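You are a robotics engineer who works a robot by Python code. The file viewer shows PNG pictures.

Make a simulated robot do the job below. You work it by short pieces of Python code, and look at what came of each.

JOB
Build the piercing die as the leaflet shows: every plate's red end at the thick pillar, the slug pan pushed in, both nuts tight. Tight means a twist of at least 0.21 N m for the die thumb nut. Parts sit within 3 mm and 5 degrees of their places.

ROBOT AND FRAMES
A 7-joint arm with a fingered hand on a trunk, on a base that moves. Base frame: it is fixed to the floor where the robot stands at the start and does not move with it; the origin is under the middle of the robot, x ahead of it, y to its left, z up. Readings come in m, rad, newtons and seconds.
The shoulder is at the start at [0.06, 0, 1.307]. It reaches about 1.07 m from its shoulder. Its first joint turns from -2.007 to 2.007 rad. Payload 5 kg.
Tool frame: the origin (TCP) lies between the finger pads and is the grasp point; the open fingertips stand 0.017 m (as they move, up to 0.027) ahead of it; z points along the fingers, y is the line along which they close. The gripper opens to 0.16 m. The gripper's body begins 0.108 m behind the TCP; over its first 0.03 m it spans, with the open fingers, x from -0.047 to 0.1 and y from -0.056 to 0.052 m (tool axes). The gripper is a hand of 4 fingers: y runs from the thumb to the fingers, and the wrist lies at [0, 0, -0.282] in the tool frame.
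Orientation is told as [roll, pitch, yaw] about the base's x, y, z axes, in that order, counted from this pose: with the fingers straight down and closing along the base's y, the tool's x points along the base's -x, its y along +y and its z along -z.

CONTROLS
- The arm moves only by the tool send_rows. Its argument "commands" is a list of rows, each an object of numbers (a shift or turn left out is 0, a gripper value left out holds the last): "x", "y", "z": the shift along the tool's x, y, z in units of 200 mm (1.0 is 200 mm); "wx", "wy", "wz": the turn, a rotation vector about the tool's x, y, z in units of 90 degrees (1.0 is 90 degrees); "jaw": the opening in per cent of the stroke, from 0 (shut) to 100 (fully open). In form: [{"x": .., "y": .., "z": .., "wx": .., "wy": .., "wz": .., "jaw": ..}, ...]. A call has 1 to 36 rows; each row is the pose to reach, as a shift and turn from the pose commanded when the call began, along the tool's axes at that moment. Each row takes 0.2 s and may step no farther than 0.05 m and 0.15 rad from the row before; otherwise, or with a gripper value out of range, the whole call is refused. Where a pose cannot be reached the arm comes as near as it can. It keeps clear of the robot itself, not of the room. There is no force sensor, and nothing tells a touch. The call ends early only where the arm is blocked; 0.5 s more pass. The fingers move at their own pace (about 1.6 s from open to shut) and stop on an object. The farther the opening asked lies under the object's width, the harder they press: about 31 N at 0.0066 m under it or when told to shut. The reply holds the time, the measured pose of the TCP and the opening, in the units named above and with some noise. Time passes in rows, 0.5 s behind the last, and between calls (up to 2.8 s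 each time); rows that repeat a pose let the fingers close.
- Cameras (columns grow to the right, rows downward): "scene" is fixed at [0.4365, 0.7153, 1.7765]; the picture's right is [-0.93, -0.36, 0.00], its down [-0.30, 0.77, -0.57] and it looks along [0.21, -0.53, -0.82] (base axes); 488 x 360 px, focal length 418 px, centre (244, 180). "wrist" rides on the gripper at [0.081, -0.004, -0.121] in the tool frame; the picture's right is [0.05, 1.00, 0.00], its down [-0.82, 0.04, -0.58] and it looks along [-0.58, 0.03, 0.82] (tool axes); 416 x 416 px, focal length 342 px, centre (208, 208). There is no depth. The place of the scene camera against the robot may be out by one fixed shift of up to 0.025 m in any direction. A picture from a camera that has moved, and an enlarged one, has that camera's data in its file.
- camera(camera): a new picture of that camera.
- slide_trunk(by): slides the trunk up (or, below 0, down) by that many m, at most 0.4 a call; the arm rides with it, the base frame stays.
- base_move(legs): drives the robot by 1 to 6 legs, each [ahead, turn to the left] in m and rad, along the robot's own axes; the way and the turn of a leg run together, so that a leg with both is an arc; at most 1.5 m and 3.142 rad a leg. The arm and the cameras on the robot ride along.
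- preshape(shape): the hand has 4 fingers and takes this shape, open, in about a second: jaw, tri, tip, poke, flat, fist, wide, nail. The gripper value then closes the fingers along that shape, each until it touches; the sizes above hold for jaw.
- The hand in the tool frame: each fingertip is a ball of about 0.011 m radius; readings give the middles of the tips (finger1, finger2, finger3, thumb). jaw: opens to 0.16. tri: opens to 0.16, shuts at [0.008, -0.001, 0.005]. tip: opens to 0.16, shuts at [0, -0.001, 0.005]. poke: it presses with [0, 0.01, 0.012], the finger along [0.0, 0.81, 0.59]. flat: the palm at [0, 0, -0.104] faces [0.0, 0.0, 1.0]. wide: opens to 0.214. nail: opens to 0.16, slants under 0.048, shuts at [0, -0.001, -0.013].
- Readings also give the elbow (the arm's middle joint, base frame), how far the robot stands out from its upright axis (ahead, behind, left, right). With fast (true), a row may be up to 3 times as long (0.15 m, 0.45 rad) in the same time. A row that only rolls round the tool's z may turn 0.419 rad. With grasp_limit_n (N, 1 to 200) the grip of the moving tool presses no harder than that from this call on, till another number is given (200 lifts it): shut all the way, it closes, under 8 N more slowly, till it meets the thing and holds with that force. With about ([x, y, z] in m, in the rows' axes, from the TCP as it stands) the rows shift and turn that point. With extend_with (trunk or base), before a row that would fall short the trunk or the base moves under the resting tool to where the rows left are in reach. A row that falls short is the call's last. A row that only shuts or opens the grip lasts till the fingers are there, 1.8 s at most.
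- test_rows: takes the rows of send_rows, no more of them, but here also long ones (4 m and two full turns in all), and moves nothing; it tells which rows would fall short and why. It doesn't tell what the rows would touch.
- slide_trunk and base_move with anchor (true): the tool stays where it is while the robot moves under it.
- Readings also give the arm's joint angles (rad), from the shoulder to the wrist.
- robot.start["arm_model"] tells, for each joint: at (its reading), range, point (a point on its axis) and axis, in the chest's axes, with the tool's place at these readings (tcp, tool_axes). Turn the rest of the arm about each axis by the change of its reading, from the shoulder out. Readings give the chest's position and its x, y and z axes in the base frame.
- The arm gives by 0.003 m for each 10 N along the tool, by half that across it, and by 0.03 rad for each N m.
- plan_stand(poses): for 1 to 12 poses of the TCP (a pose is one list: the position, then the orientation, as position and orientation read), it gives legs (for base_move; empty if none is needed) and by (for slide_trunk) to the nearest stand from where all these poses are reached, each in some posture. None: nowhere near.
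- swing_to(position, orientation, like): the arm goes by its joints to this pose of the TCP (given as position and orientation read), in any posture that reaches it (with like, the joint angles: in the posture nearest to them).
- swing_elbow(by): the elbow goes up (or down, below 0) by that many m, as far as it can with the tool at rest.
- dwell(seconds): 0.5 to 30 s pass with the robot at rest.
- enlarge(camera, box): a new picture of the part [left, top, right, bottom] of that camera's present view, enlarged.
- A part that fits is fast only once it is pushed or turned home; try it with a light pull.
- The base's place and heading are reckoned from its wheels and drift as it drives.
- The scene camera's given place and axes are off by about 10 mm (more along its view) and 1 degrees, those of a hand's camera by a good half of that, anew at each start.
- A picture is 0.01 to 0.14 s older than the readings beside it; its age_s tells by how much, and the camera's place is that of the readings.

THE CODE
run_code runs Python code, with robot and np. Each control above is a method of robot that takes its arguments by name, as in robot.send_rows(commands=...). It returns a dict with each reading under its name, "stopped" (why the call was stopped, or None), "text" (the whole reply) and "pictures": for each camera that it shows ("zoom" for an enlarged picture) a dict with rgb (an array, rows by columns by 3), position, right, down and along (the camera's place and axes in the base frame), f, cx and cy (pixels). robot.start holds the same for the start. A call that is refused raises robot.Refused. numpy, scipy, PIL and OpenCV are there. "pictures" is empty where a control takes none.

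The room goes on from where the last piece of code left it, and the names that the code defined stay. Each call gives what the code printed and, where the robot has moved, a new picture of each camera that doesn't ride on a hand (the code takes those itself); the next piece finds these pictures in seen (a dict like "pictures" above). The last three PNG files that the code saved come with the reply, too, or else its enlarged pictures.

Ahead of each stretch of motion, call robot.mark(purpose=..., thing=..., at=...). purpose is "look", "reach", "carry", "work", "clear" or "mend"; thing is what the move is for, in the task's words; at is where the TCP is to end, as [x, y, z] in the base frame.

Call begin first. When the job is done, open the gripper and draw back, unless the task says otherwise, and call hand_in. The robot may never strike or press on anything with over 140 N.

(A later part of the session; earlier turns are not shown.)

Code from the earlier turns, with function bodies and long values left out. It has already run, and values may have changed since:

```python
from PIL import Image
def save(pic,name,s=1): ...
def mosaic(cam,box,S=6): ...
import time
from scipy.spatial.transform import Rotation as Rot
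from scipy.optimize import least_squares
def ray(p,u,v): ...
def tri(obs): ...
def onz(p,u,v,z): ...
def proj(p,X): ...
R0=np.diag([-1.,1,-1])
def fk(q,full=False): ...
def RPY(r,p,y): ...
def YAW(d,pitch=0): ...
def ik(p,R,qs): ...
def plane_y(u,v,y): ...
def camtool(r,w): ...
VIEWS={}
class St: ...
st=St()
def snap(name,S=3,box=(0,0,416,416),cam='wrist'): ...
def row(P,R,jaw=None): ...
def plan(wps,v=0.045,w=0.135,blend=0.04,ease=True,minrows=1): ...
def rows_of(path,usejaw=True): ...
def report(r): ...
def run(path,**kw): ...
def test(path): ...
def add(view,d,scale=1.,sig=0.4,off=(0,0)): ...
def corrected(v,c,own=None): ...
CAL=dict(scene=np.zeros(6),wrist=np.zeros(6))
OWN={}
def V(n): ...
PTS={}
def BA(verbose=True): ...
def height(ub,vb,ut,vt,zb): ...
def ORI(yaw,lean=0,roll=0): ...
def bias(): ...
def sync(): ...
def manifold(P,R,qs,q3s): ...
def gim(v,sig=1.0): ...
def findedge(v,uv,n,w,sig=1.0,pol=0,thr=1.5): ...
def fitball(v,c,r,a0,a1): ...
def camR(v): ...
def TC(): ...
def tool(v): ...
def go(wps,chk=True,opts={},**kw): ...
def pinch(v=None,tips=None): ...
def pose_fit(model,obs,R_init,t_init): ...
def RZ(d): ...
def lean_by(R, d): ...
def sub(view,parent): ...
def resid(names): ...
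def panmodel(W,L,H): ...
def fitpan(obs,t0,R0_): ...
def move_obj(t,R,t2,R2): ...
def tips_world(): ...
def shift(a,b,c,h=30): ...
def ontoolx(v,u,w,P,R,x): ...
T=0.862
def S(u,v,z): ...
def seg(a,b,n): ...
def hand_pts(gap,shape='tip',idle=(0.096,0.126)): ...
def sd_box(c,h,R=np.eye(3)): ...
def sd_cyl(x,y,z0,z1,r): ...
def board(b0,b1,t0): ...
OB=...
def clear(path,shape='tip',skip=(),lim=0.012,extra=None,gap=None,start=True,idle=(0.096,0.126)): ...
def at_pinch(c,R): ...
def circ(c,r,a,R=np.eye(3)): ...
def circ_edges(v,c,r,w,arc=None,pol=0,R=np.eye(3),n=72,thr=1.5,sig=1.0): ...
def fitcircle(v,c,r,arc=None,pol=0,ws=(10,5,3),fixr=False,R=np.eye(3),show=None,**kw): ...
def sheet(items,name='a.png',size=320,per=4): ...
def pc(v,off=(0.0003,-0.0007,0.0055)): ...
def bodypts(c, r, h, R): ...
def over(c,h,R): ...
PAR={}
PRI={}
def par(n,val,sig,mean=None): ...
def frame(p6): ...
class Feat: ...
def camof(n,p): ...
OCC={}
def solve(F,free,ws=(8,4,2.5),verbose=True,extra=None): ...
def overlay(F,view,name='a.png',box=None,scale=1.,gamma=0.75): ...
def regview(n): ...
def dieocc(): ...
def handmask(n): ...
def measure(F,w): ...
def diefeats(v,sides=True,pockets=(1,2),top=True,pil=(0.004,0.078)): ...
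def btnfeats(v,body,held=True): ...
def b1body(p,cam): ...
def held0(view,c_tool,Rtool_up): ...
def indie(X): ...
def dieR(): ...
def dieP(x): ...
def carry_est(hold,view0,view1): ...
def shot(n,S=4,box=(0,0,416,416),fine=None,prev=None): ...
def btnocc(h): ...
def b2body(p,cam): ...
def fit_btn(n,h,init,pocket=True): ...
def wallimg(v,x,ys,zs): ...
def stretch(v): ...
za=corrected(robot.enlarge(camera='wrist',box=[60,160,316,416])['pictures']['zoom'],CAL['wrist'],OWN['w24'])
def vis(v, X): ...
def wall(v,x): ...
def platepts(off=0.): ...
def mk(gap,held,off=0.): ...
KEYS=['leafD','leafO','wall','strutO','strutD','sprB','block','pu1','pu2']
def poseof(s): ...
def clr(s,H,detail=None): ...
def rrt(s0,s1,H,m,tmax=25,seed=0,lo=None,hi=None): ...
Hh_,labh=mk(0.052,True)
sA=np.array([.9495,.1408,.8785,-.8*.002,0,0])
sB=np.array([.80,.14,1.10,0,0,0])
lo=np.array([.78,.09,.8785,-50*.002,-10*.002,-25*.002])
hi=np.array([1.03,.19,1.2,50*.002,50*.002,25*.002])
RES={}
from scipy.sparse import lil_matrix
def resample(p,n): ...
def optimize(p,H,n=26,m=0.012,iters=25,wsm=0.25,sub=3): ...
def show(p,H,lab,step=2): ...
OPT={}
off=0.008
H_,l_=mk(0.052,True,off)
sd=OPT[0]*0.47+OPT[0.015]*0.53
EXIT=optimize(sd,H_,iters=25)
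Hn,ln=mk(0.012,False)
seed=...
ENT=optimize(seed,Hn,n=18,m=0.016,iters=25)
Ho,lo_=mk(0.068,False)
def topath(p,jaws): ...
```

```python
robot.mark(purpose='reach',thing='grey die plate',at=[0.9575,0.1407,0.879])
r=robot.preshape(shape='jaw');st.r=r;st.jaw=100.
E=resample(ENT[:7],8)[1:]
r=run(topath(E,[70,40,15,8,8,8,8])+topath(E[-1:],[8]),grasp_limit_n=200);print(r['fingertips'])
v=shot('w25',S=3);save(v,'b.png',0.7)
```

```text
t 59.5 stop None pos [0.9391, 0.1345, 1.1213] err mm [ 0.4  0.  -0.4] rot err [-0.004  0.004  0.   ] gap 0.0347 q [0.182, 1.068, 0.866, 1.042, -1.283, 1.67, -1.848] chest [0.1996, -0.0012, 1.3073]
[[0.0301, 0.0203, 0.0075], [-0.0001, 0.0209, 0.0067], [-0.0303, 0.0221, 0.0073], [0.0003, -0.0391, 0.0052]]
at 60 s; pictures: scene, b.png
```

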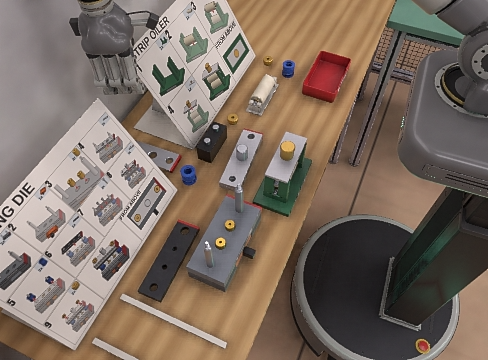

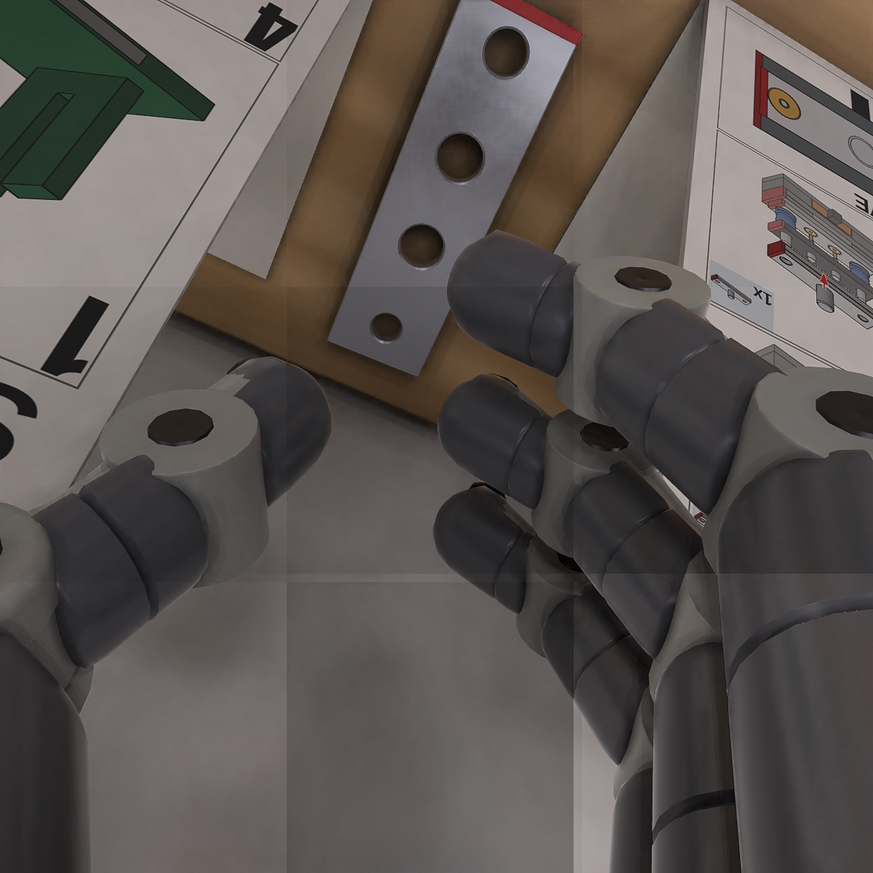

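```python
add('w25',dict(g1=(506,52),g2=(460,157),g3=(421,246),g4=(386,327),footO=(267,279)),1/.7,0.35);add('w24',dict(g3=(462,449),g4=(458,517)),1/.6,0.35)
BA(False);print(OWN['w25']);resid(['g1','g2','g3','g4','footO'])
zc=corrected(robot.enlarge(camera='wrist',box=[40,170,286,416])['pictures']['zoom'],CAL['wrist'],OWN['w25'])
ys=np.arange(0.0,0.32,0.002);zs=np.arange(1.2,0.8,-0.002)
out=[]
for x in np.arange(1.06,1.14,0.005):
    (a,ma),(b,mb)=wall(za,x),wall(zc,x);m=(ma*mb)>0
    out.append((round(float(x),3),round(float(np.corrcoef(a[m],b[m])[0,1]),2) if m.sum()>50 else None,int(m.sum())))
print(out)
Image.fromarray(np.hstack([(128+wall(v,1.08)[0]*8000).clip(0,255).astype(np.uint8) for v in(za,zc)])).resize((960,600)).save('a.png')
```

```text
[-0.0002  0.0006  0.0003  0.0009  0.0003 -0.0003]
g1 [0.8759 0.1416 0.873 ] [('w14', [0.2, -0.1]), ('s0', [0.3, -0.1]), ('w16', [1.1, -0.1]), ('w24', [-0.3, -0.1]), ('w25', [0.1, -0.1])]
g2 [0.9258 0.1407 0.8735] [('w24', [0.1, -0.1]), ('s0', [0.3, -0.1]), ('w25', [-0.0, 0.2])]
g3 [0.9742 0.14   0.8723] [('w25', [0.0, 0.0]), ('w24', [-0.1, -0.0])]
g4 [1.0231 0.1392 0.8742] [('w25', [0.0, 0.0]), ('w24', [-0.1, -0.0])]
footO [1.027  0.0695 0.8642] [('w24', [0.2, -0.1]), ('s0', [-0.3, -0.1]), ('w25', [-0.1, -0.1])]
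[(1.06, 0.33, 4351), (1.065, 0.32, 4560), (1.07, 0.33, 4764), (1.075, 0.32, 4962), (1.08, 0.33, 5212), (1.085, 0.33, 5440), (1.09, 0.33, 5641), (1.095, 0.33, 5870), (1.1, 0.32, 6124), (1.105, 0.29, 6318), (1.11, 0.26, 6501), (1.115, 0.23, 6723), (1.12, 0.21, 6918), (1.125, 0.19, 7095), (1.13, 0.17, 7294), (1.135, 0.16, 7524)]
at 60 s; pictures: a.png
```

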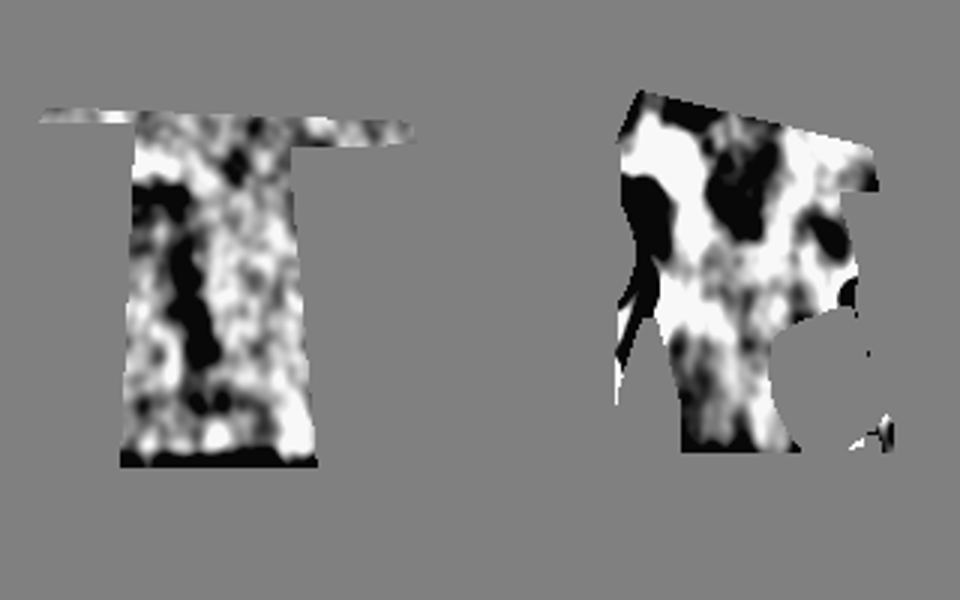

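```python
E=resample(ENT[6:],13)[1:];jw=[8]*7+[16,28,38,42,42]
print([clr(s,mk(0.0016*j+.004,False)[0],mk(0.0016*j,False)[1])[0] for s,j in zip(E,jw)])
r=run(topath(E,jw));print(r['fingertips'])
v=shot('w26',S=4);save(v,'b.png',0.6)
```

```text
[np.float64(13.2), np.float64(12.3), np.float64(12.3), np.float64(12.8), np.float64(13.4), np.float64(13.6), np.float64(14.8), np.float64(15.1), np.float64(12.8), np.float64(12.5), np.float64(12.3), np.float64(9.5)]
t 62.7 stop None pos [0.957, 0.1404, 0.9264] err mm [-0.5 -0.3  1.4] rot err [-0.    -0.002  0.003] gap 0.066 q [0.187, 1.358, 0.848, 1.033, -1.326, 1.302, -1.306] chest [0.2, -0.0, 1.306]
[[0.0304, 0.0437, 0.0063], [-0.0001, 0.0427, 0.007], [-0.0304, 0.0433, 0.0063], [-0.0006, -0.0464, 0.0045]]
at 63 s; pictures: scene, b.png
```

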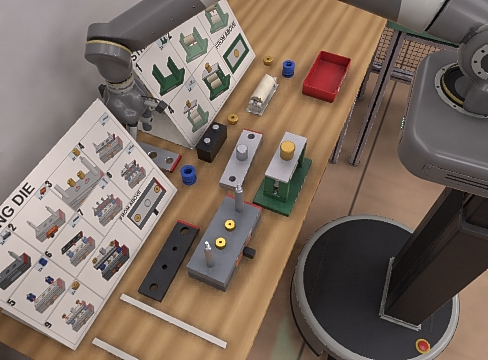

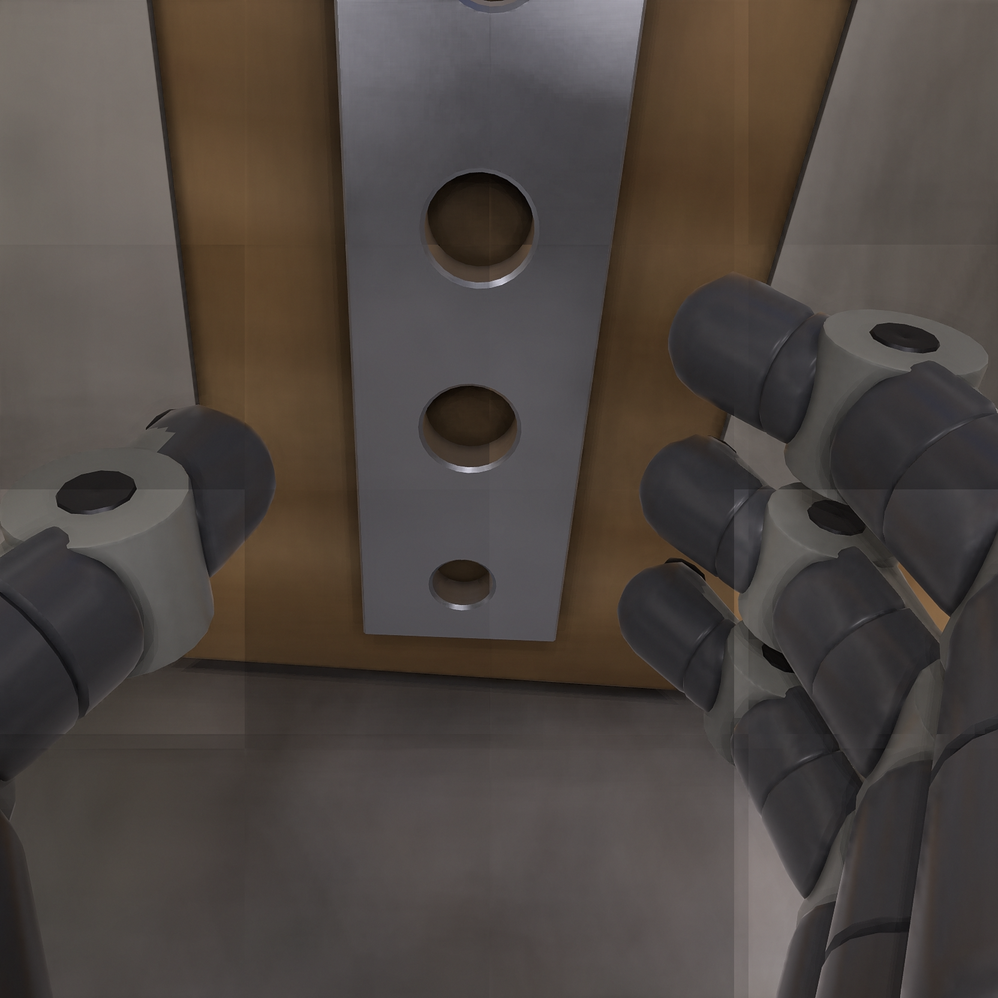

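```python
for n,v in dict(gW=.0275,gL=.0945,gch=.0012,gr1=.0099,gr2=.0114,gr4=.0084,gT=.012).items(): par(n,v,.001)
PRI['gch']=(np.array([.0012]),np.array([.0001]))
def platefeats(v,body,pre='g',holes=((-.074,'r1'),(-.024,'r2'),(.024,'r2'),(.074,'r4')),arc=(0,180),pol=0,ends=(1,),bottom=False):
    F=[]
    for y,rn in holes:
        F.append(Feat(v,body,'c',lambda p,y=y,rn=rn:([0,y,-p[pre+'ch'][0]],p[pre+rn][0]),arc=arc,name='plate hole%+d'%(y*1000),n=60,pol=pol))
        if bottom: F.append(Feat(v,body,'c',lambda p,y=y,rn=rn:([0,y,-p[pre+'T'][0]],p[pre+rn][0]),arc=(125,180),name='plate low%+d'%(y*1000),n=60))
    for sx in(-1,1): F.append(Feat(v,body,'l',lambda p,sx=sx:([sx*p[pre+'W'][0],-.085,0],[sx*p[pre+'W'][0],.09,0]),name='plate side%d'%sx))
    for e in ends: F.append(Feat(v,body,'l',lambda p,e=e:([-.024,e*p[pre+'L'][0],0],[.024,e*p[pre+'L'][0],0]),name='plate end',n=20))
    return F
par('g0',[.9497,.1404,.874,0,0,np.radians(-90.9)],[.003,.003,.003,.0005,.0005,.02])
for n in('w24','w25','w26'): OCC[n]={};PAR['own_'+n]=np.zeros(6)
F=platefeats('w24','g0')+platefeats('w25','g0')+platefeats('w26','g0')
solve(F,['g0','own_w24','own_w25','own_w26'],ws=(14,8),verbose=False)
solve(F,['g0','own_w24','own_w25','own_w26','gW','gL','gr1','gr2','gr4'],ws=(6,4,2.5))
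overlay(F,'w26',box=(500,0,1150,1150),scale=.8)
c=camof('w26',PAR);P,R=tool(c);o,Rg_=frame(PAR['g0']);print('tool in plate frame',Rg_.T@(P-o),Rot.from_matrix(Rg_.T@R@R0).as_euler('xyz',degrees=True),P)
```

```text
g0 [  950.21   139.77   873.92     0.13    -0.07 -1582.8 ] +- [0.55 0.65 0.53 0.49 0.49 1.72]
own_w24 [-0.13 -0.34  0.33 -2.44  3.19  1.31] +- [0.55 0.69 0.6  1.86 1.32 1.73]
own_w25 [-0.08 -0.11  0.7   0.23  2.55  0.21] +- [0.61 0.68 0.53 2.   1.7  1.74]
own_w26 [ 0.18  0.51 -1.03 -0.42 -0.04 -2.26] +- [0.53 0.62 0.51 1.8  0.94 1.72]
gW [27.87] +- [0.02]
gL [94.33] +- [0.05]
gr1 [9.82] +- [0.03]
gr2 [11.42] +- [0.01]
gr4 [8.37] +- [0.03]
[]
tool in plate frame [0.0003 0.0075 0.0536] [-0.038  -0.1769 90.0437] [0.9577 0.1394 0.9275]
at 63 s; pictures: a.png
```

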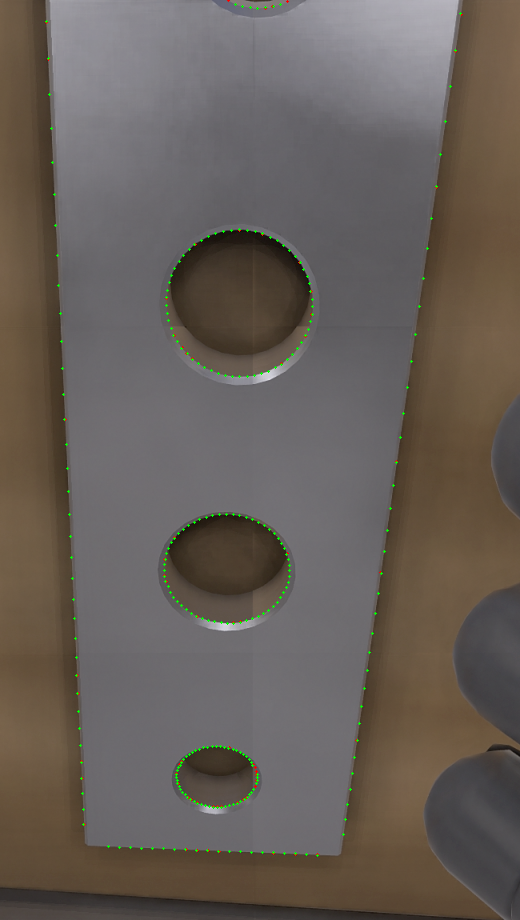

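```python
d=np.array([0.0002,0.0008,-0.0478])
pth=plan([(st.P+d,None,41)],v=0.015);pth+=[(pth[-1][0],pth[-1][1],41.)]
r=run(pth);print(r['fingertips'])
v=shot('w27',S=2,prev='w26');F=platefeats('w27','g0');solve(F,['own_w27'],ws=(10,5,2.5),verbose=False)
P,R=tool(camof('w27',PAR));print('tool in plate frame',Rg_.T@(P-o));overlay(F,'w27',scale=.8)
```

```text
t 64.0 stop None pos [0.9583, 0.1399, 0.8784] err mm [ 0.6 -1.6  1.2] rot err [ 0.002 -0.002  0.005] gap 0.0661 q [0.161, 1.44, 0.82, 0.972, -1.321, 1.248, -1.306] chest [0.1996, -0.0001, 1.3061]
[[0.0304, 0.0437, 0.0063], [0.0003, 0.0428, 0.0061], [-0.0304, 0.0433, 0.0063], [-0.0006, -0.0464, 0.0045]]
tool in plate frame [-0.0009  0.0091  0.0051]
at 64 s; pictures: scene, a.png
```

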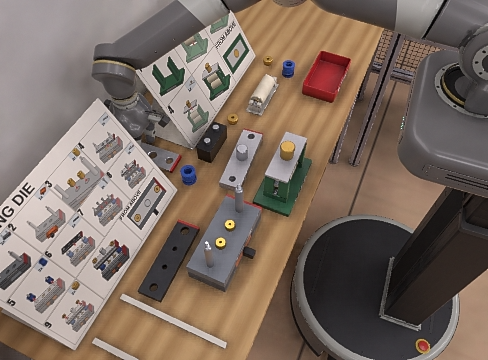

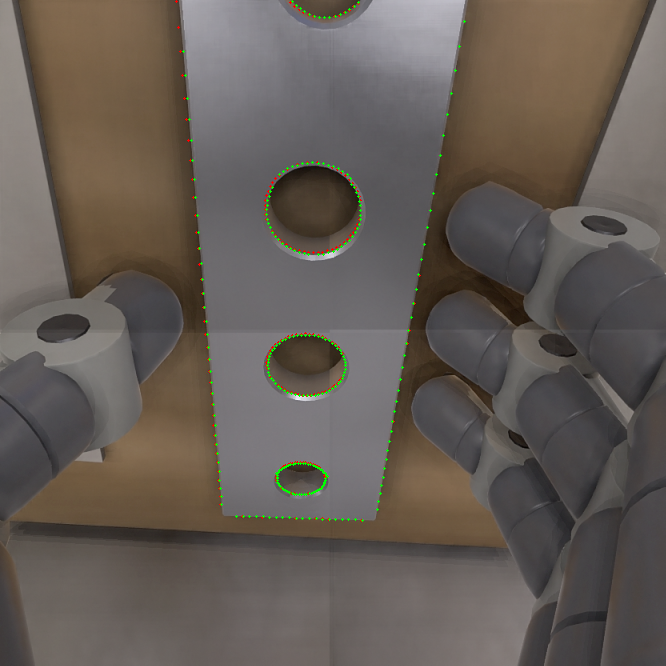

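```python
robot.mark(purpose='carry',thing='grey die plate',at=dieP([0,.009,.0175]).tolist())
r=run([(st.P,st.R,0.)]);print(r['fingertips'])
r=run([(st.P+[0.0003,0,z],st.R,0.) for z in(.002,.007,.014,.022)]);print(r['fingertips'])
v=shot('w28',S=3,prev='w27');OCC['w28']={}
par('g28',carry_est('g0','w27','w28'),[.003,.003,.003,.05,.05,.05])
F=platefeats('w28','g28');solve(F,['g28'],ws=(25,14,8,4,2.5))
def intool(h,view):
    P,R=tool(camof(view,PAR));o,Rr=frame(PAR[h]);return R.T@(o-P),R.T@Rr
t_,R_=intool('g28','w28');print(t_,Rot.from_matrix(R0@R_).as_euler('xyz',degrees=True));t_,R_=intool('g0','w27');print(t_,Rot.from_matrix(R0@R_).as_euler('xyz',degrees=True))
overlay(F,'w28',scale=.6)
```

```text
t 64.9 stop None pos [0.9573, 0.143, 0.878] err mm [-0.4  1.5  0.8] rot err [ 0.01  -0.002  0.004] gap 0.0524 q [0.162, 1.44, 0.824, 0.974, -1.319, 1.246, -1.306] chest [0.1997, 0.0001, 1.3061]
[[0.0301, 0.037, 0.0068], [0.0, 0.0372, 0.0074], [-0.0299, 0.0371, 0.0076], [-0.0009, -0.0396, 0.0047]]
t 66.2 stop None pos [0.9578, 0.1407, 0.9027] err mm [-0.2 -0.8  3.5] rot err [ 0.004 -0.003  0.004] gap 0.0248 q [0.169, 1.393, 0.822, 1.005, -1.309, 1.267, -1.304] chest [0.1995, -0.0001, 1.3062]
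[[0.0301, 0.0172, 0.0025], [-0.0003, 0.0167, 0.0008], [-0.0297, 0.0166, 0.0029], [-0.0003, -0.0057, -0.0061]]
g28 [  947.61   139.54   890.68     7.01    38.15 -1595.22] +- [0.09 0.05 0.22 3.02 2.54 0.91]
[('w28', 'plate hole-24', 12, 2.0), ('w28', 'plate hole+24', 5, 1.5), ('w28', 'plate hole+74', 10, 1.0)]
[ 0.0104 -0.0003  0.0083] [ -1.2139   1.5832 -90.6523]
[ 0.0091 -0.0009  0.0051] [ -0.1649  -0.1053 -90.109 ]
at 67 s; pictures: scene, a.png
```

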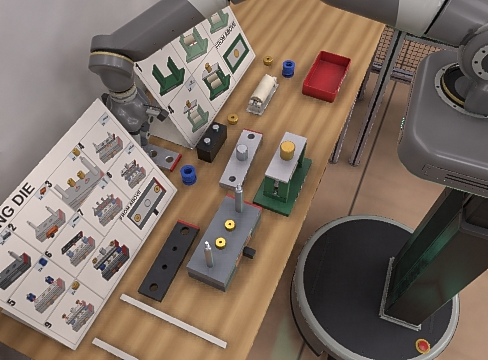

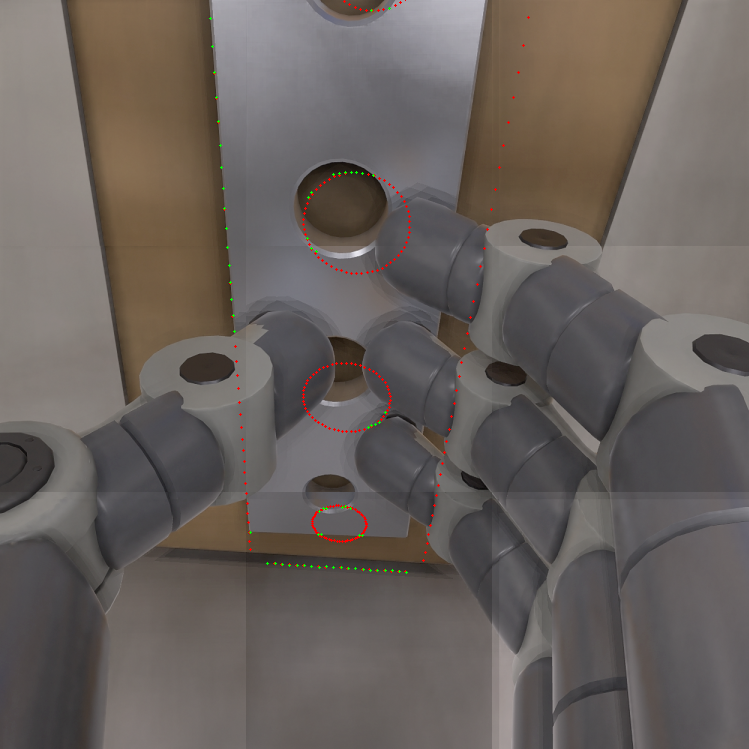

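```python
v=shot('w29',S=3,prev='w28');OCC['w29']={}
par('g29',PAR['g0']+[0,-0.001,0,0,0,0],[.004,.004,.002,.002,.002,.03])
F=platefeats('w29','g29',holes=((-.074,'r1'),(-.024,'r2'),(.074,'r4')));solve(F,['g29'],ws=(25,14,8,4,2.5))
print('moved',(PAR['g29']-PAR['g0'])*1000);overlay(F,'w29',scale=.6)
print(st.r['text'])
Image.fromarray(VIEWS['w27']['rgb'][200:620]).resize((1664,840),Image.LANCZOS).save('b.png')
```

```text
g29 [  950.44   135.69   872.44     4.87    -3.75 -1590.92] +- [0.02 0.02 0.05 1.2  1.24 0.41]
[('w29', 'plate hole-24', 35, 0.9), ('w29', 'plate hole+74', 59, 0.9)]
moved [ 0.2284 -4.0827 -1.4727  4.738  -3.6743 -8.119 ]
t: 66.2
position: [0.9578, 0.1407, 0.9027]
orientation: [0.004, -0.003, -0.01]
finger_gap: 0.0248
shape: jaw
fingertips: [[0.0301, 0.0172, 0.0025], [-0.0003, 0.0167, 0.0008], [-0.0297, 0.0166, 0.0029], [-0.0003, -0.0057, -0.0061]]
joint angles: [0.169, 1.393, 0.822, 1.005, -1.309, 1.267, -1.304]
elbow: [0.6432, -0.0387, 1.3487]
joints allow a turn about the tool's z of: [4.363, -1.571]
trunk travel left (down, up): [-0.916, 0.074]
robot x, y, heading: [0.2016, 0.0019, -0.0]
stands out: [0.812, 0.302, 0.345, 0.345]
chest position: [0.1995, -0.0001, 1.3062]
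chest axes: [[1.0, -0.0005, 0.0003], [0.0005, 1.0, 0.0], [-0.0003, 0.0, 1.0]]
at 67 s; pictures: a.png, b.png
```

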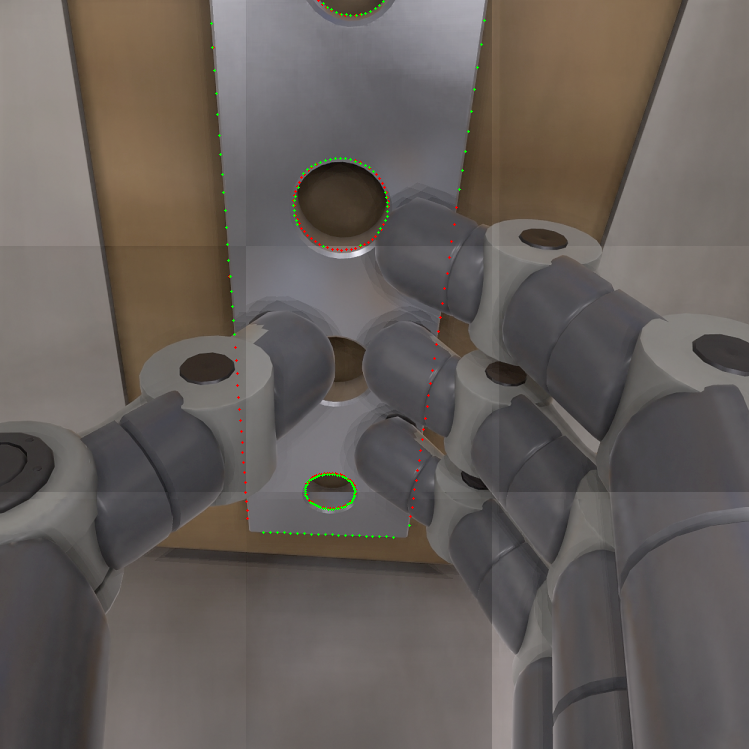

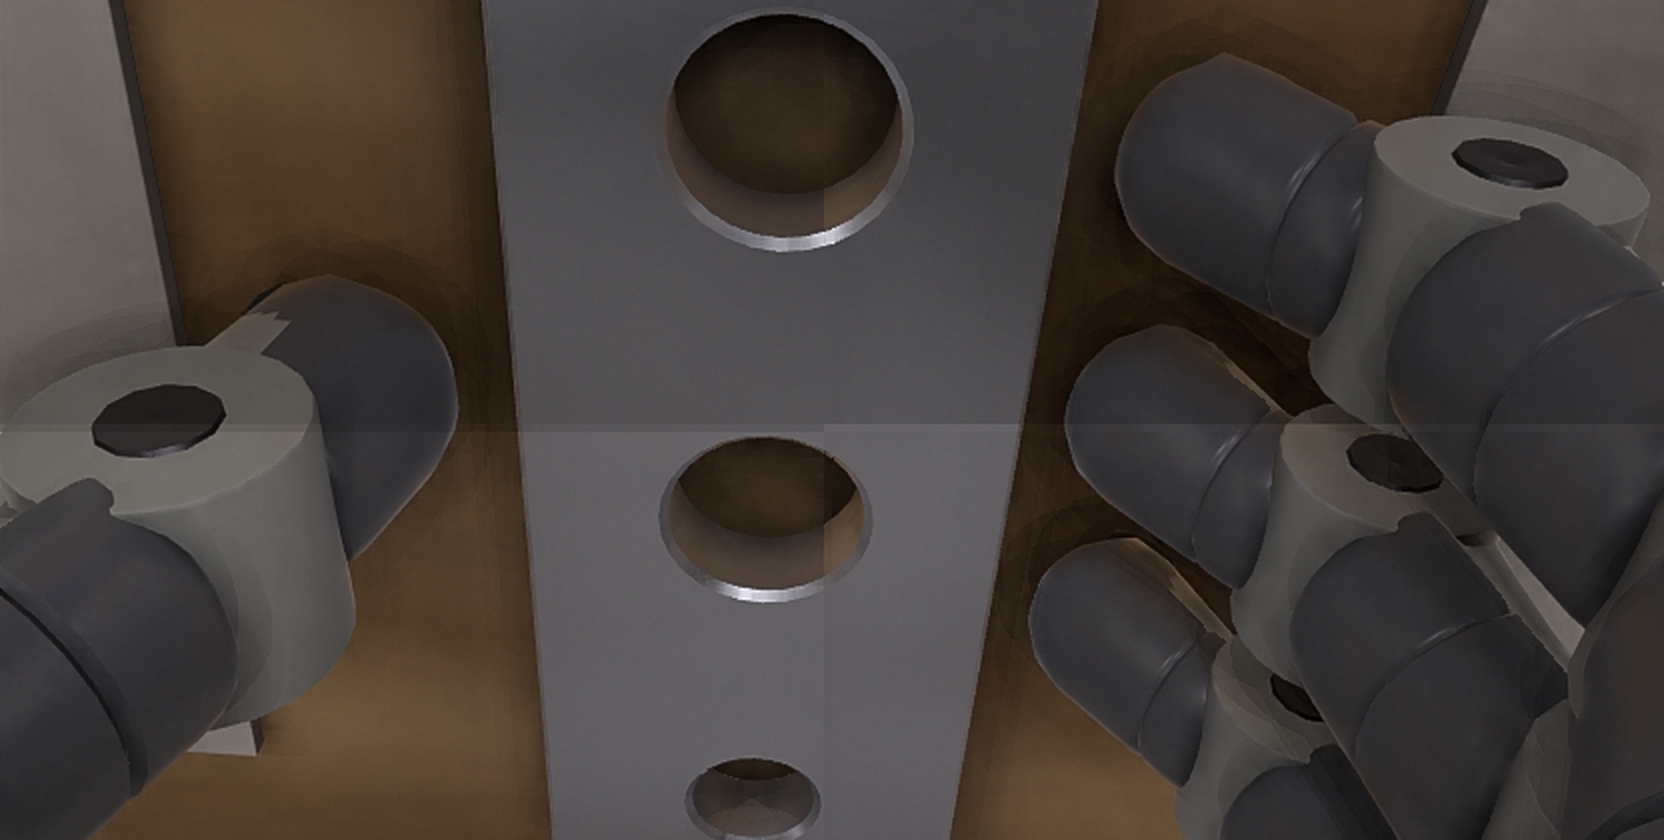

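```python
PAR['g29']=np.array([.9504,.1357,.8739,0,0,PAR['g29'][5]]);PRI['g29']=(PAR['g29'].copy(),np.array([.003,.003,1e-5,1e-4,1e-4,.02]))
F=platefeats('w29','g29',holes=((-.074,'r1'),(-.024,'r2'),(.074,'r4')),arc=(0,180))
for f in F[:3]: f.pol=1;f.arc=(0,70)
F+=[Feat('w29','g29','c',lambda p,y=y,rn=rn:([0,y,0],p['g'+rn][0]+.0012),arc=(140,180),name='plate out',n=60,pol=-1) for y,rn in((-.024,'r2'),(.024,'r2'),(.074,'r4'))]
solve(F,['g29','own_w29'],ws=(8,5,2.5));overlay(F,'w29',box=(300,0,900,950),scale=.7)
P,R=tool(camof('w29',PAR));o,Rg_=frame(PAR['g29']);print('tool in plate frame',Rg_.T@(P-o),Rot.from_matrix(Rg_.T@R@R0).as_euler('xyz',degrees=True),P,st.P)
P5,R5=tool(V('w5'));print('at the pan, thumb centre over bench',(P5+R5@VIEWS['w5']['r']['fingertips'][3])[2]-PTS['panb1'][2],'finger',(P5+R5@VIEWS['w5']['r']['fingertips'][1])[2]-PTS['panb1'][2])
```

```text
g29 [  951.1    135.39   873.9      0.      -0.   -1588.88] +- [0.78 0.84 0.01 0.1  0.1  2.99]
own_w29 [-0.05  0.03  0.96 -1.46  1.66 -0.02] +- [0.77 0.77 0.09 1.86 0.49 2.96]
[('w29', 'plate hole+74', 23, 0.9), ('w29', 'plate out', 13, 1.2)]
tool in plate frame [-0.0041  0.0066  0.0269] [-0.0175 -0.0602 90.4103] [0.9578 0.1394 0.9008] [0.958  0.1415 0.8992]
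at the pan, thumb centre over bench 0.015264663359752961 finger 0.014735942855078732
at 67 s; pictures: a.png
```

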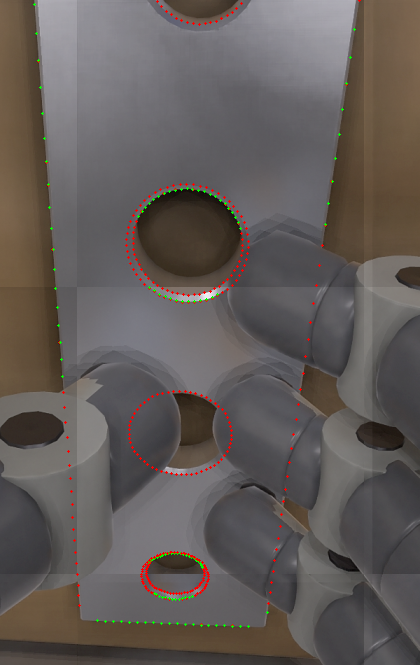

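```python
robot.mark(purpose='mend',thing='grey die plate',at=[0.958,0.138,0.877])
Rn=RZ(-0.4)@Rot.from_euler('x',0.6,degrees=True).as_matrix()@st.R;Pn=np.array([st.P[0]+.0005,st.P[1]-.0028,0.8803])
r=run([(st.P,st.R,41.),(np.r_[Pn[:2],0.892],Rn,41.),(np.r_[Pn[:2],0.884],Rn,41.),(Pn,Rn,41.),(Pn,Rn,0.)],grasp_limit_n=3);print(r['fingertips'])
def plate_now(n,prev,g='g29',holes=((-.074,'r1'),(-.024,'r2'),(.074,'r4')),ws=(16,8,4,2.5),pre='g',S=3):
    shot(n,S=S,prev=prev);OCC[n]={}
    par('g'+n,PAR[g],[.004,.004,.004,.01,.01,.02]);F=platefeats(n,'g'+n,pre,holes=holes,arc=(0,70),pol=1)
    F+=[Feat(n,'g'+n,'c',lambda p,y=y,rn=rn:([0,y,0],p[pre+rn][0]+.0012),arc=(140,180),name='plate out',n=60) for y,rn in holes[1:]]
    solve(F,['g'+n],ws=ws,verbose=False);t_,R_=intool('g'+n,n);print('plate top centre in tool',t_*1000,Rot.from_matrix(R0@R_).as_euler('xyz',degrees=True),'world',PAR['g'+n][:3]);return F
F=plate_now('w30','w29');overlay(F,'w30',box=(0,0,1248,1000),scale=.7)
```

```text
t 69.6 stop None pos [0.9576, 0.1396, 0.8807] err mm [-0.9  0.9  0.4] rot err [-0.001  0.002  0.002] gap 0.0522 q [0.176, 1.442, 0.841, 0.977, -1.337, 1.26, -1.302] chest [0.2001, -0.0, 1.306]
[[0.0298, 0.0374, 0.0063], [0.0001, 0.0359, 0.0064], [-0.0299, 0.036, 0.0059], [0.0005, -0.039, 0.0035]]
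plate top centre in tool [ 8.7051 -1.7406  8.0949] [  0.8113  -0.3087 -89.8162] world [0.9504 0.1358 0.8749]
at 70 s; pictures: scene, a.png
```

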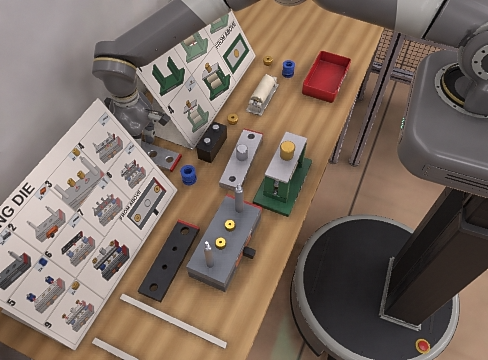

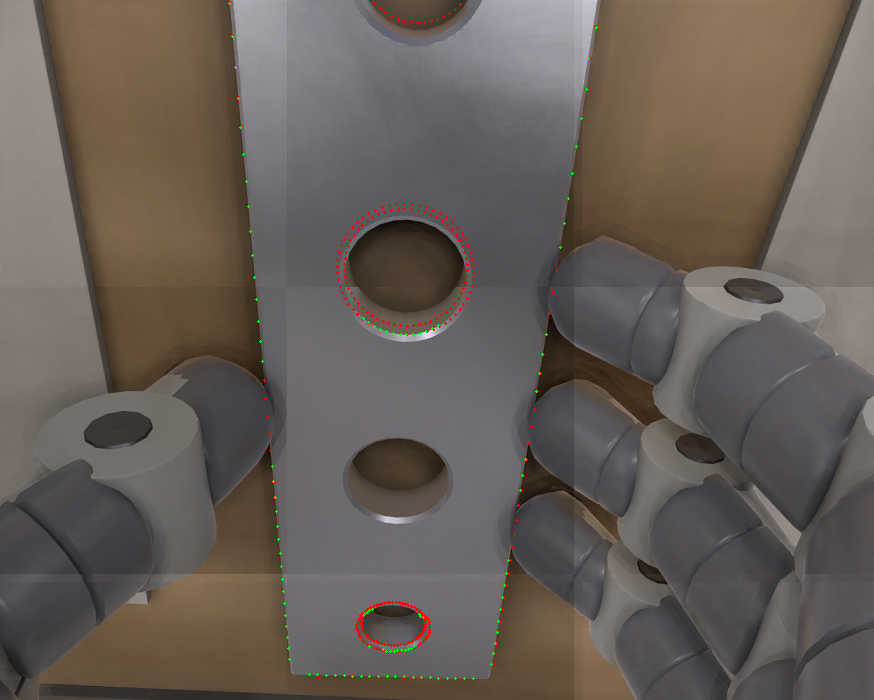

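```python
def inliers(F): return sum(int((abs(((proj(camof(f.view,PAR),f.pts(PAR,camof(f.view,PAR),f.t))-f.e)*f.nn).sum(1))<0.7).sum()) for f in F if len(f.t))
def multistart(F,name,shifts,ws=(8,4,2.5)):
    x0=PAR[name].copy();best=(-1,None)
    for s in shifts:
        PAR[name]=x0+np.r_[s,np.zeros(len(x0)-len(s))];solve(F,[name],ws=ws,verbose=False);n=inliers(F)
        if n>best[0]: best=(n,PAR[name].copy())
    PAR[name]=best[1];measure(F,2.5);return best[0]
def plate_now(n,prev,init,holes=((-.074,'r1'),(-.024,'r2'),(.024,'r2'),(.074,'r4')),pre='g',S=3,new=True,span=(-.003,-.0015,0,.0015,.003),dz=(0,)):
    if new: shot(n,S=S,prev=prev)
    OCC[n]={};par('g'+n,init,[.004,.004,.004,.02,.02,.02]);F=platefeats(n,'g'+n,pre,holes=holes)
    ax=frame(PAR['g'+n])[1][:,1];k_=multistart(F,'g'+n,[ax*s+[0,0,z] for s in span for z in dz],ws=(12,6,3,2))
    t_,R_=intool('g'+n,n);print(k_,'plate top centre in tool',t_*1000,Rot.from_matrix(R0@R_).as_euler('xyz',degrees=True),'world',PAR['g'+n][:3]);return F
F=plate_now('w30','w29',PAR['g29'],new=False)
P0=st.P.copy()
r=run([(P0+[0,0,z],st.R,0.) for z in(-.002,-.004,-.0055)]);print(r['fingertips'])
F=plate_now('w31','w30',PAR['gw30']);overlay(F,'w31',box=(0,0,1248,1000),scale=.7)
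```

```text
260 plate top centre in tool [ 6.789  -1.7946  8.3365] [  0.1457  -0.3618 -89.916 ] world [0.9523 0.1357 0.8746]
t 70.4 stop None pos [0.9568, 0.1382, 0.8795] err mm [-1.7 -0.5  4.7] rot err [-0.001 -0.     0.002] gap 0.0528 q [0.173, 1.447, 0.84, 0.972, -1.337, 1.257, -1.302] chest [0.2, -0.001, 1.3068]
[[0.0298, 0.0374, 0.0063], [0.0001, 0.0359, 0.0064], [-0.0299, 0.036, 0.0059], [0.0005, -0.039, 0.0035]]
254 plate top centre in tool [ 7.0105 -1.9342  5.9281] [  0.056   -0.4005 -89.8873] world [0.9513 0.1348 0.8747]
at 70 s; pictures: scene, a.png
```

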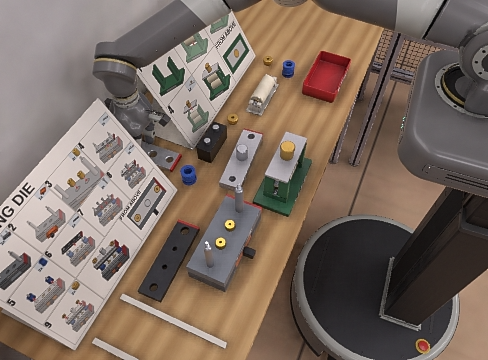

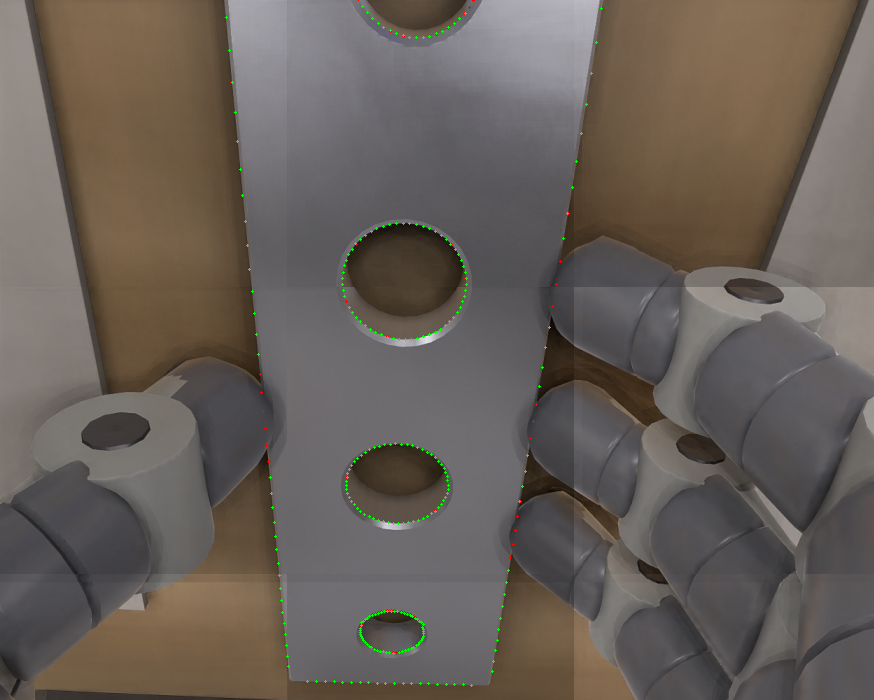

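```python
Rn=Rot.from_euler('x',1.8,degrees=True).as_matrix()@st.R;Pn=st.P+[0,0,-0.001]
r=run([(Pn,Rn,0.),(Pn,Rn,0.)]);print(r['fingertips'])
F=plate_now('w32','w31',PAR['gw31'],span=(-.001,0,.001),S=2)
r=run([(Pn,Rn,0.)]*5,grasp_limit_n=200);print(r['fingertips'])
F=plate_now('w33','w32',PAR['gw32'],span=(-.001,0,.001));overlay(F,'w33',box=(0,200,1248,900),scale=.7)
```

```text
t 70.8 stop None pos [0.9589, 0.1389, 0.8783] err mm [0.4 0.2 4.5] rot err [-0.014 -0.003 -0.   ] gap 0.0531 q [0.185, 1.449, 0.848, 0.976, -1.328, 1.248, -1.309] chest [0.1996, -0.0012, 1.3068]
[[0.0303, 0.0369, 0.0061], [-0.0003, 0.0366, 0.0058], [-0.0295, 0.0373, 0.0071], [-0.0008, -0.0398, 0.0031]]
256 plate top centre in tool [ 7.1452 -1.3517  6.2569] [  0.0863  -1.435  -89.8124] world [0.9534 0.1353 0.875 ]
t 71.9 stop None pos [0.9574, 0.1365, 0.8794] err mm [-1.1 -2.2  5.6] rot err [-0.009 -0.003 -0.002] gap 0.0505 q [0.192, 1.449, 0.852, 0.983, -1.326, 1.239, -1.304] chest [0.1996, -0.001, 1.3068]
[[0.0306, 0.0364, 0.0055], [-0.0005, 0.0341, 0.0066], [-0.0302, 0.0348, 0.0068], [0.0002, -0.0368, 0.0033]]
251 plate top centre in tool [ 7.1507 -1.4896  6.0842] [ -0.0957  -1.8714 -90.0495] world [0.9523 0.1346 0.8732]
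at 72 s; pictures: scene, a.png
```

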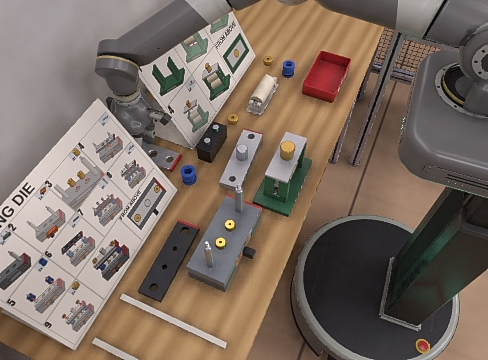

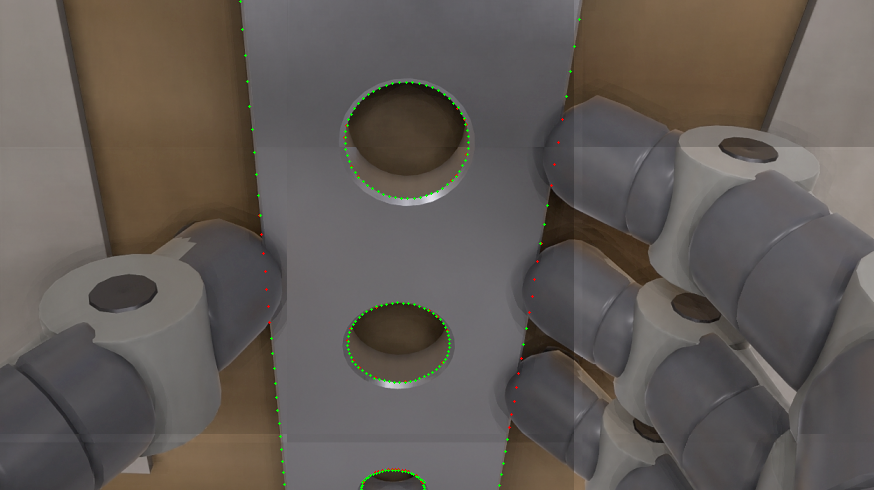

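```python
robot.mark(purpose='carry',thing='grey die plate',at=dieP([0,.007,.018]).tolist())
P0=st.P.copy();Rn=Rot.from_euler('x',-0.3,degrees=True).as_matrix()@st.R
r=run([(P0+[0,-0.0005,z],Rn,0.) for z in(.002,.004,.006,.008,.010,.011)]);print(r['fingertips'])
F=plate_now('w34','w33',carry_est('gw33','w33','w33')+[0,0,.004,0,0,0],span=(-.001,.001),dz=(-.003,0));overlay(F,'w34',box=(0,200,1248,1000),scale=.7)
```

```text
t 73.6 stop None pos [0.9587, 0.1371, 0.887] err mm [ 0.2 -1.1  2.2] rot err [ 0.002 -0.003 -0.003] gap 0.0387 q [0.199, 1.433, 0.855, 0.997, -1.318, 1.243, -1.307] chest [0.2002, -0.001, 1.3068]
[[0.0296, 0.0274, 0.0049], [-0.0001, 0.0279, 0.0049], [-0.0299, 0.0282, 0.0065], [0.0005, -0.0273, 0.0018]]
143 plate top centre in tool [ 8.9127 -2.7107 13.1459] [ -0.4302  -2.184  -90.2816] world [0.952  0.1326 0.8751]
at 74 s; pictures: scene, a.png
```

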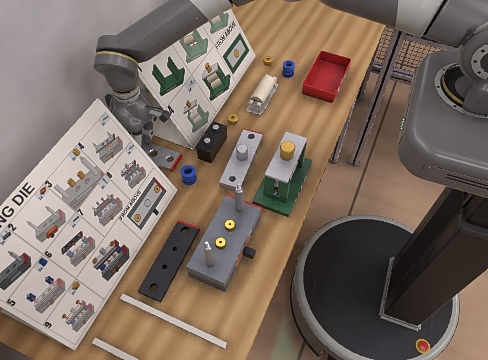

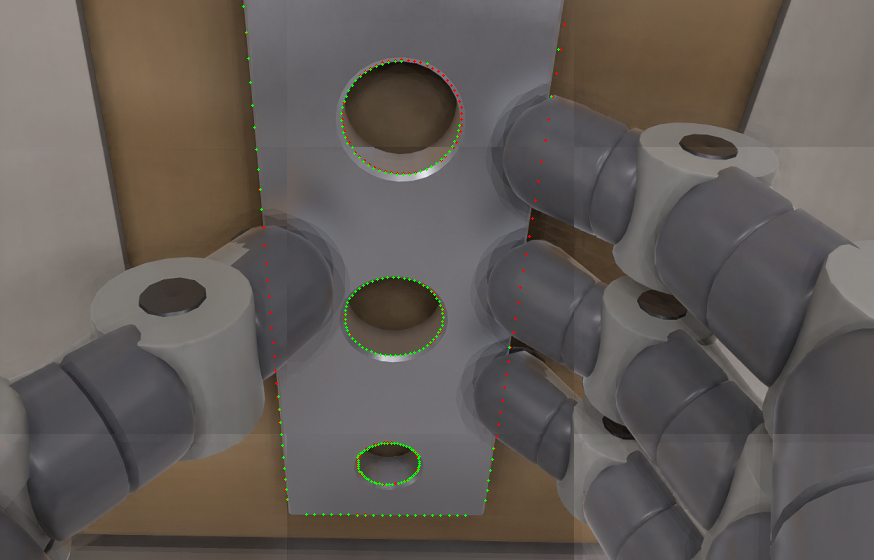

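```python
for h,vn in(('h16','w16'),('h17','w17'),('h21','w21'),('h22','w22')):
    t_,R_=intool(h,vn);print(h,VIEWS[vn]['r']['t'],'top in tool',(t_+R_@[0,0,PAR['bH'][0]])*1000)
for vn,z in(('w15',.8837),('w20',.8837)):
    c=V(vn);P,R=tool(c);xy=PAR['b1xy'] if vn=='w15' else PAR['b2xy']
    ct=fitcircle(c,np.r_[xy,z],PAR['bRt'][0],ws=(12,6,3,2),fixr=True,arc=[(40,140),(225,315)]);print(vn,VIEWS[vn]['r']['t'],R.T@(ct[0]-P)*1000,ct[2:])
s=snap('s34',S=6,box=(100,90,190,180),cam='scene');save(s,'a.png',1.6)
v=snap('w34b',S=6,box=(40,160,180,250));Image.fromarray((255*(v['rgb']/255.)**0.6).astype(np.uint8)).save('b.png')
```

```text
h16 38.1 top in tool [ 2.0363 -0.4342  1.5955]
h17 39.2 top in tool [ 2.0762 -0.4351  1.5442]
h21 49.6 top in tool [ 0.6963 -1.76    1.7752]
h22 50.6 top in tool [ 0.7034 -1.7563  1.7658]
w15 35.5 [ 2.51   -0.5298  0.7562] (0.016, 31)
w20 45.5 [0.2679 0.1219 2.2494] (0.014, 34)
at 74 s; pictures: a.png, b.png
```

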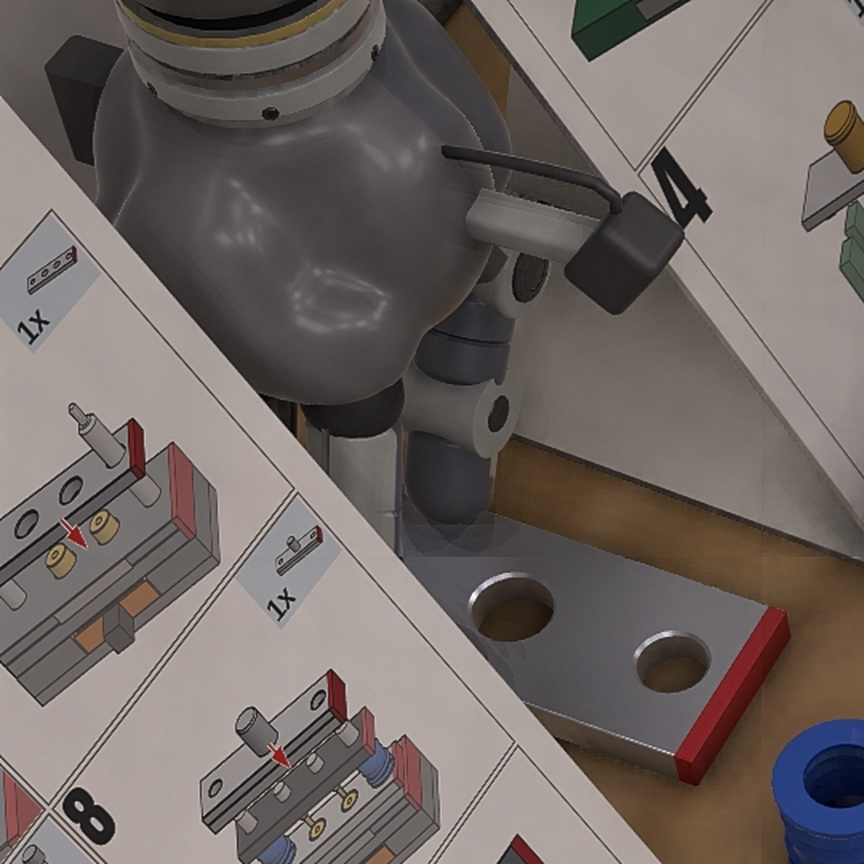

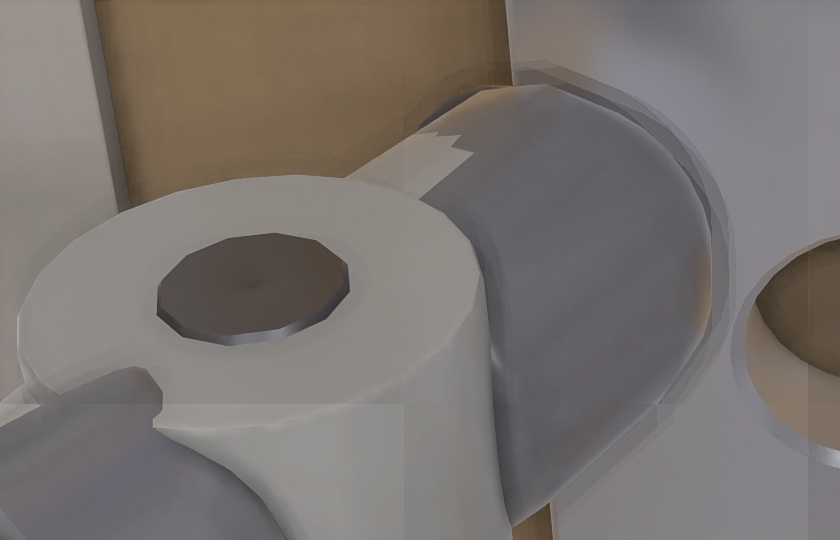

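```python
robot.mark(purpose='mend',thing='grey die plate',at=[0.958,0.136,0.877])
Rn=Rot.from_euler('x',-0.8,degrees=True).as_matrix()@st.R
Pn=np.array([st.P[0],st.P[1]-0.0015,0.8745])
r=run([(st.P,st.R,39.),(np.r_[Pn[:2],0.880],Rn,39.),(np.r_[Pn[:2],0.876],Rn,39.),(Pn,Rn,39.)]);print(r['fingertips'])
def pl(n,prev,**kw):
    shot(n,S=3,prev=prev,box=(0,0,416,400));g=PAR['g'+prev].copy()
    return plate_now(n,prev,g,new=False,**kw)
F=pl('w35','w34',span=(-.002,0,.002));overlay(F,'w35',box=(0,200,1248,1000),scale=.7)
```

```text
t 75.3 stop None pos [0.9576, 0.1371, 0.8778] err mm [-0.9  0.4  3.3] rot err [-0.013 -0.    -0.004] gap 0.0626 q [0.175, 1.445, 0.834, 0.97, -1.326, 1.251, -1.304] chest [0.1998, -0.0009, 1.3069]
[[0.0303, 0.0418, 0.0066], [0.0001, 0.0426, 0.0057], [-0.0308, 0.041, 0.0064], [-0.0002, -0.0454, 0.0036]]
147 plate top centre in tool [ 6.5582 -2.0419  6.3747] [ -0.2618  -0.5786 -90.0307] world [0.952  0.1332 0.8748]
at 75 s; pictures: scene, a.png
```

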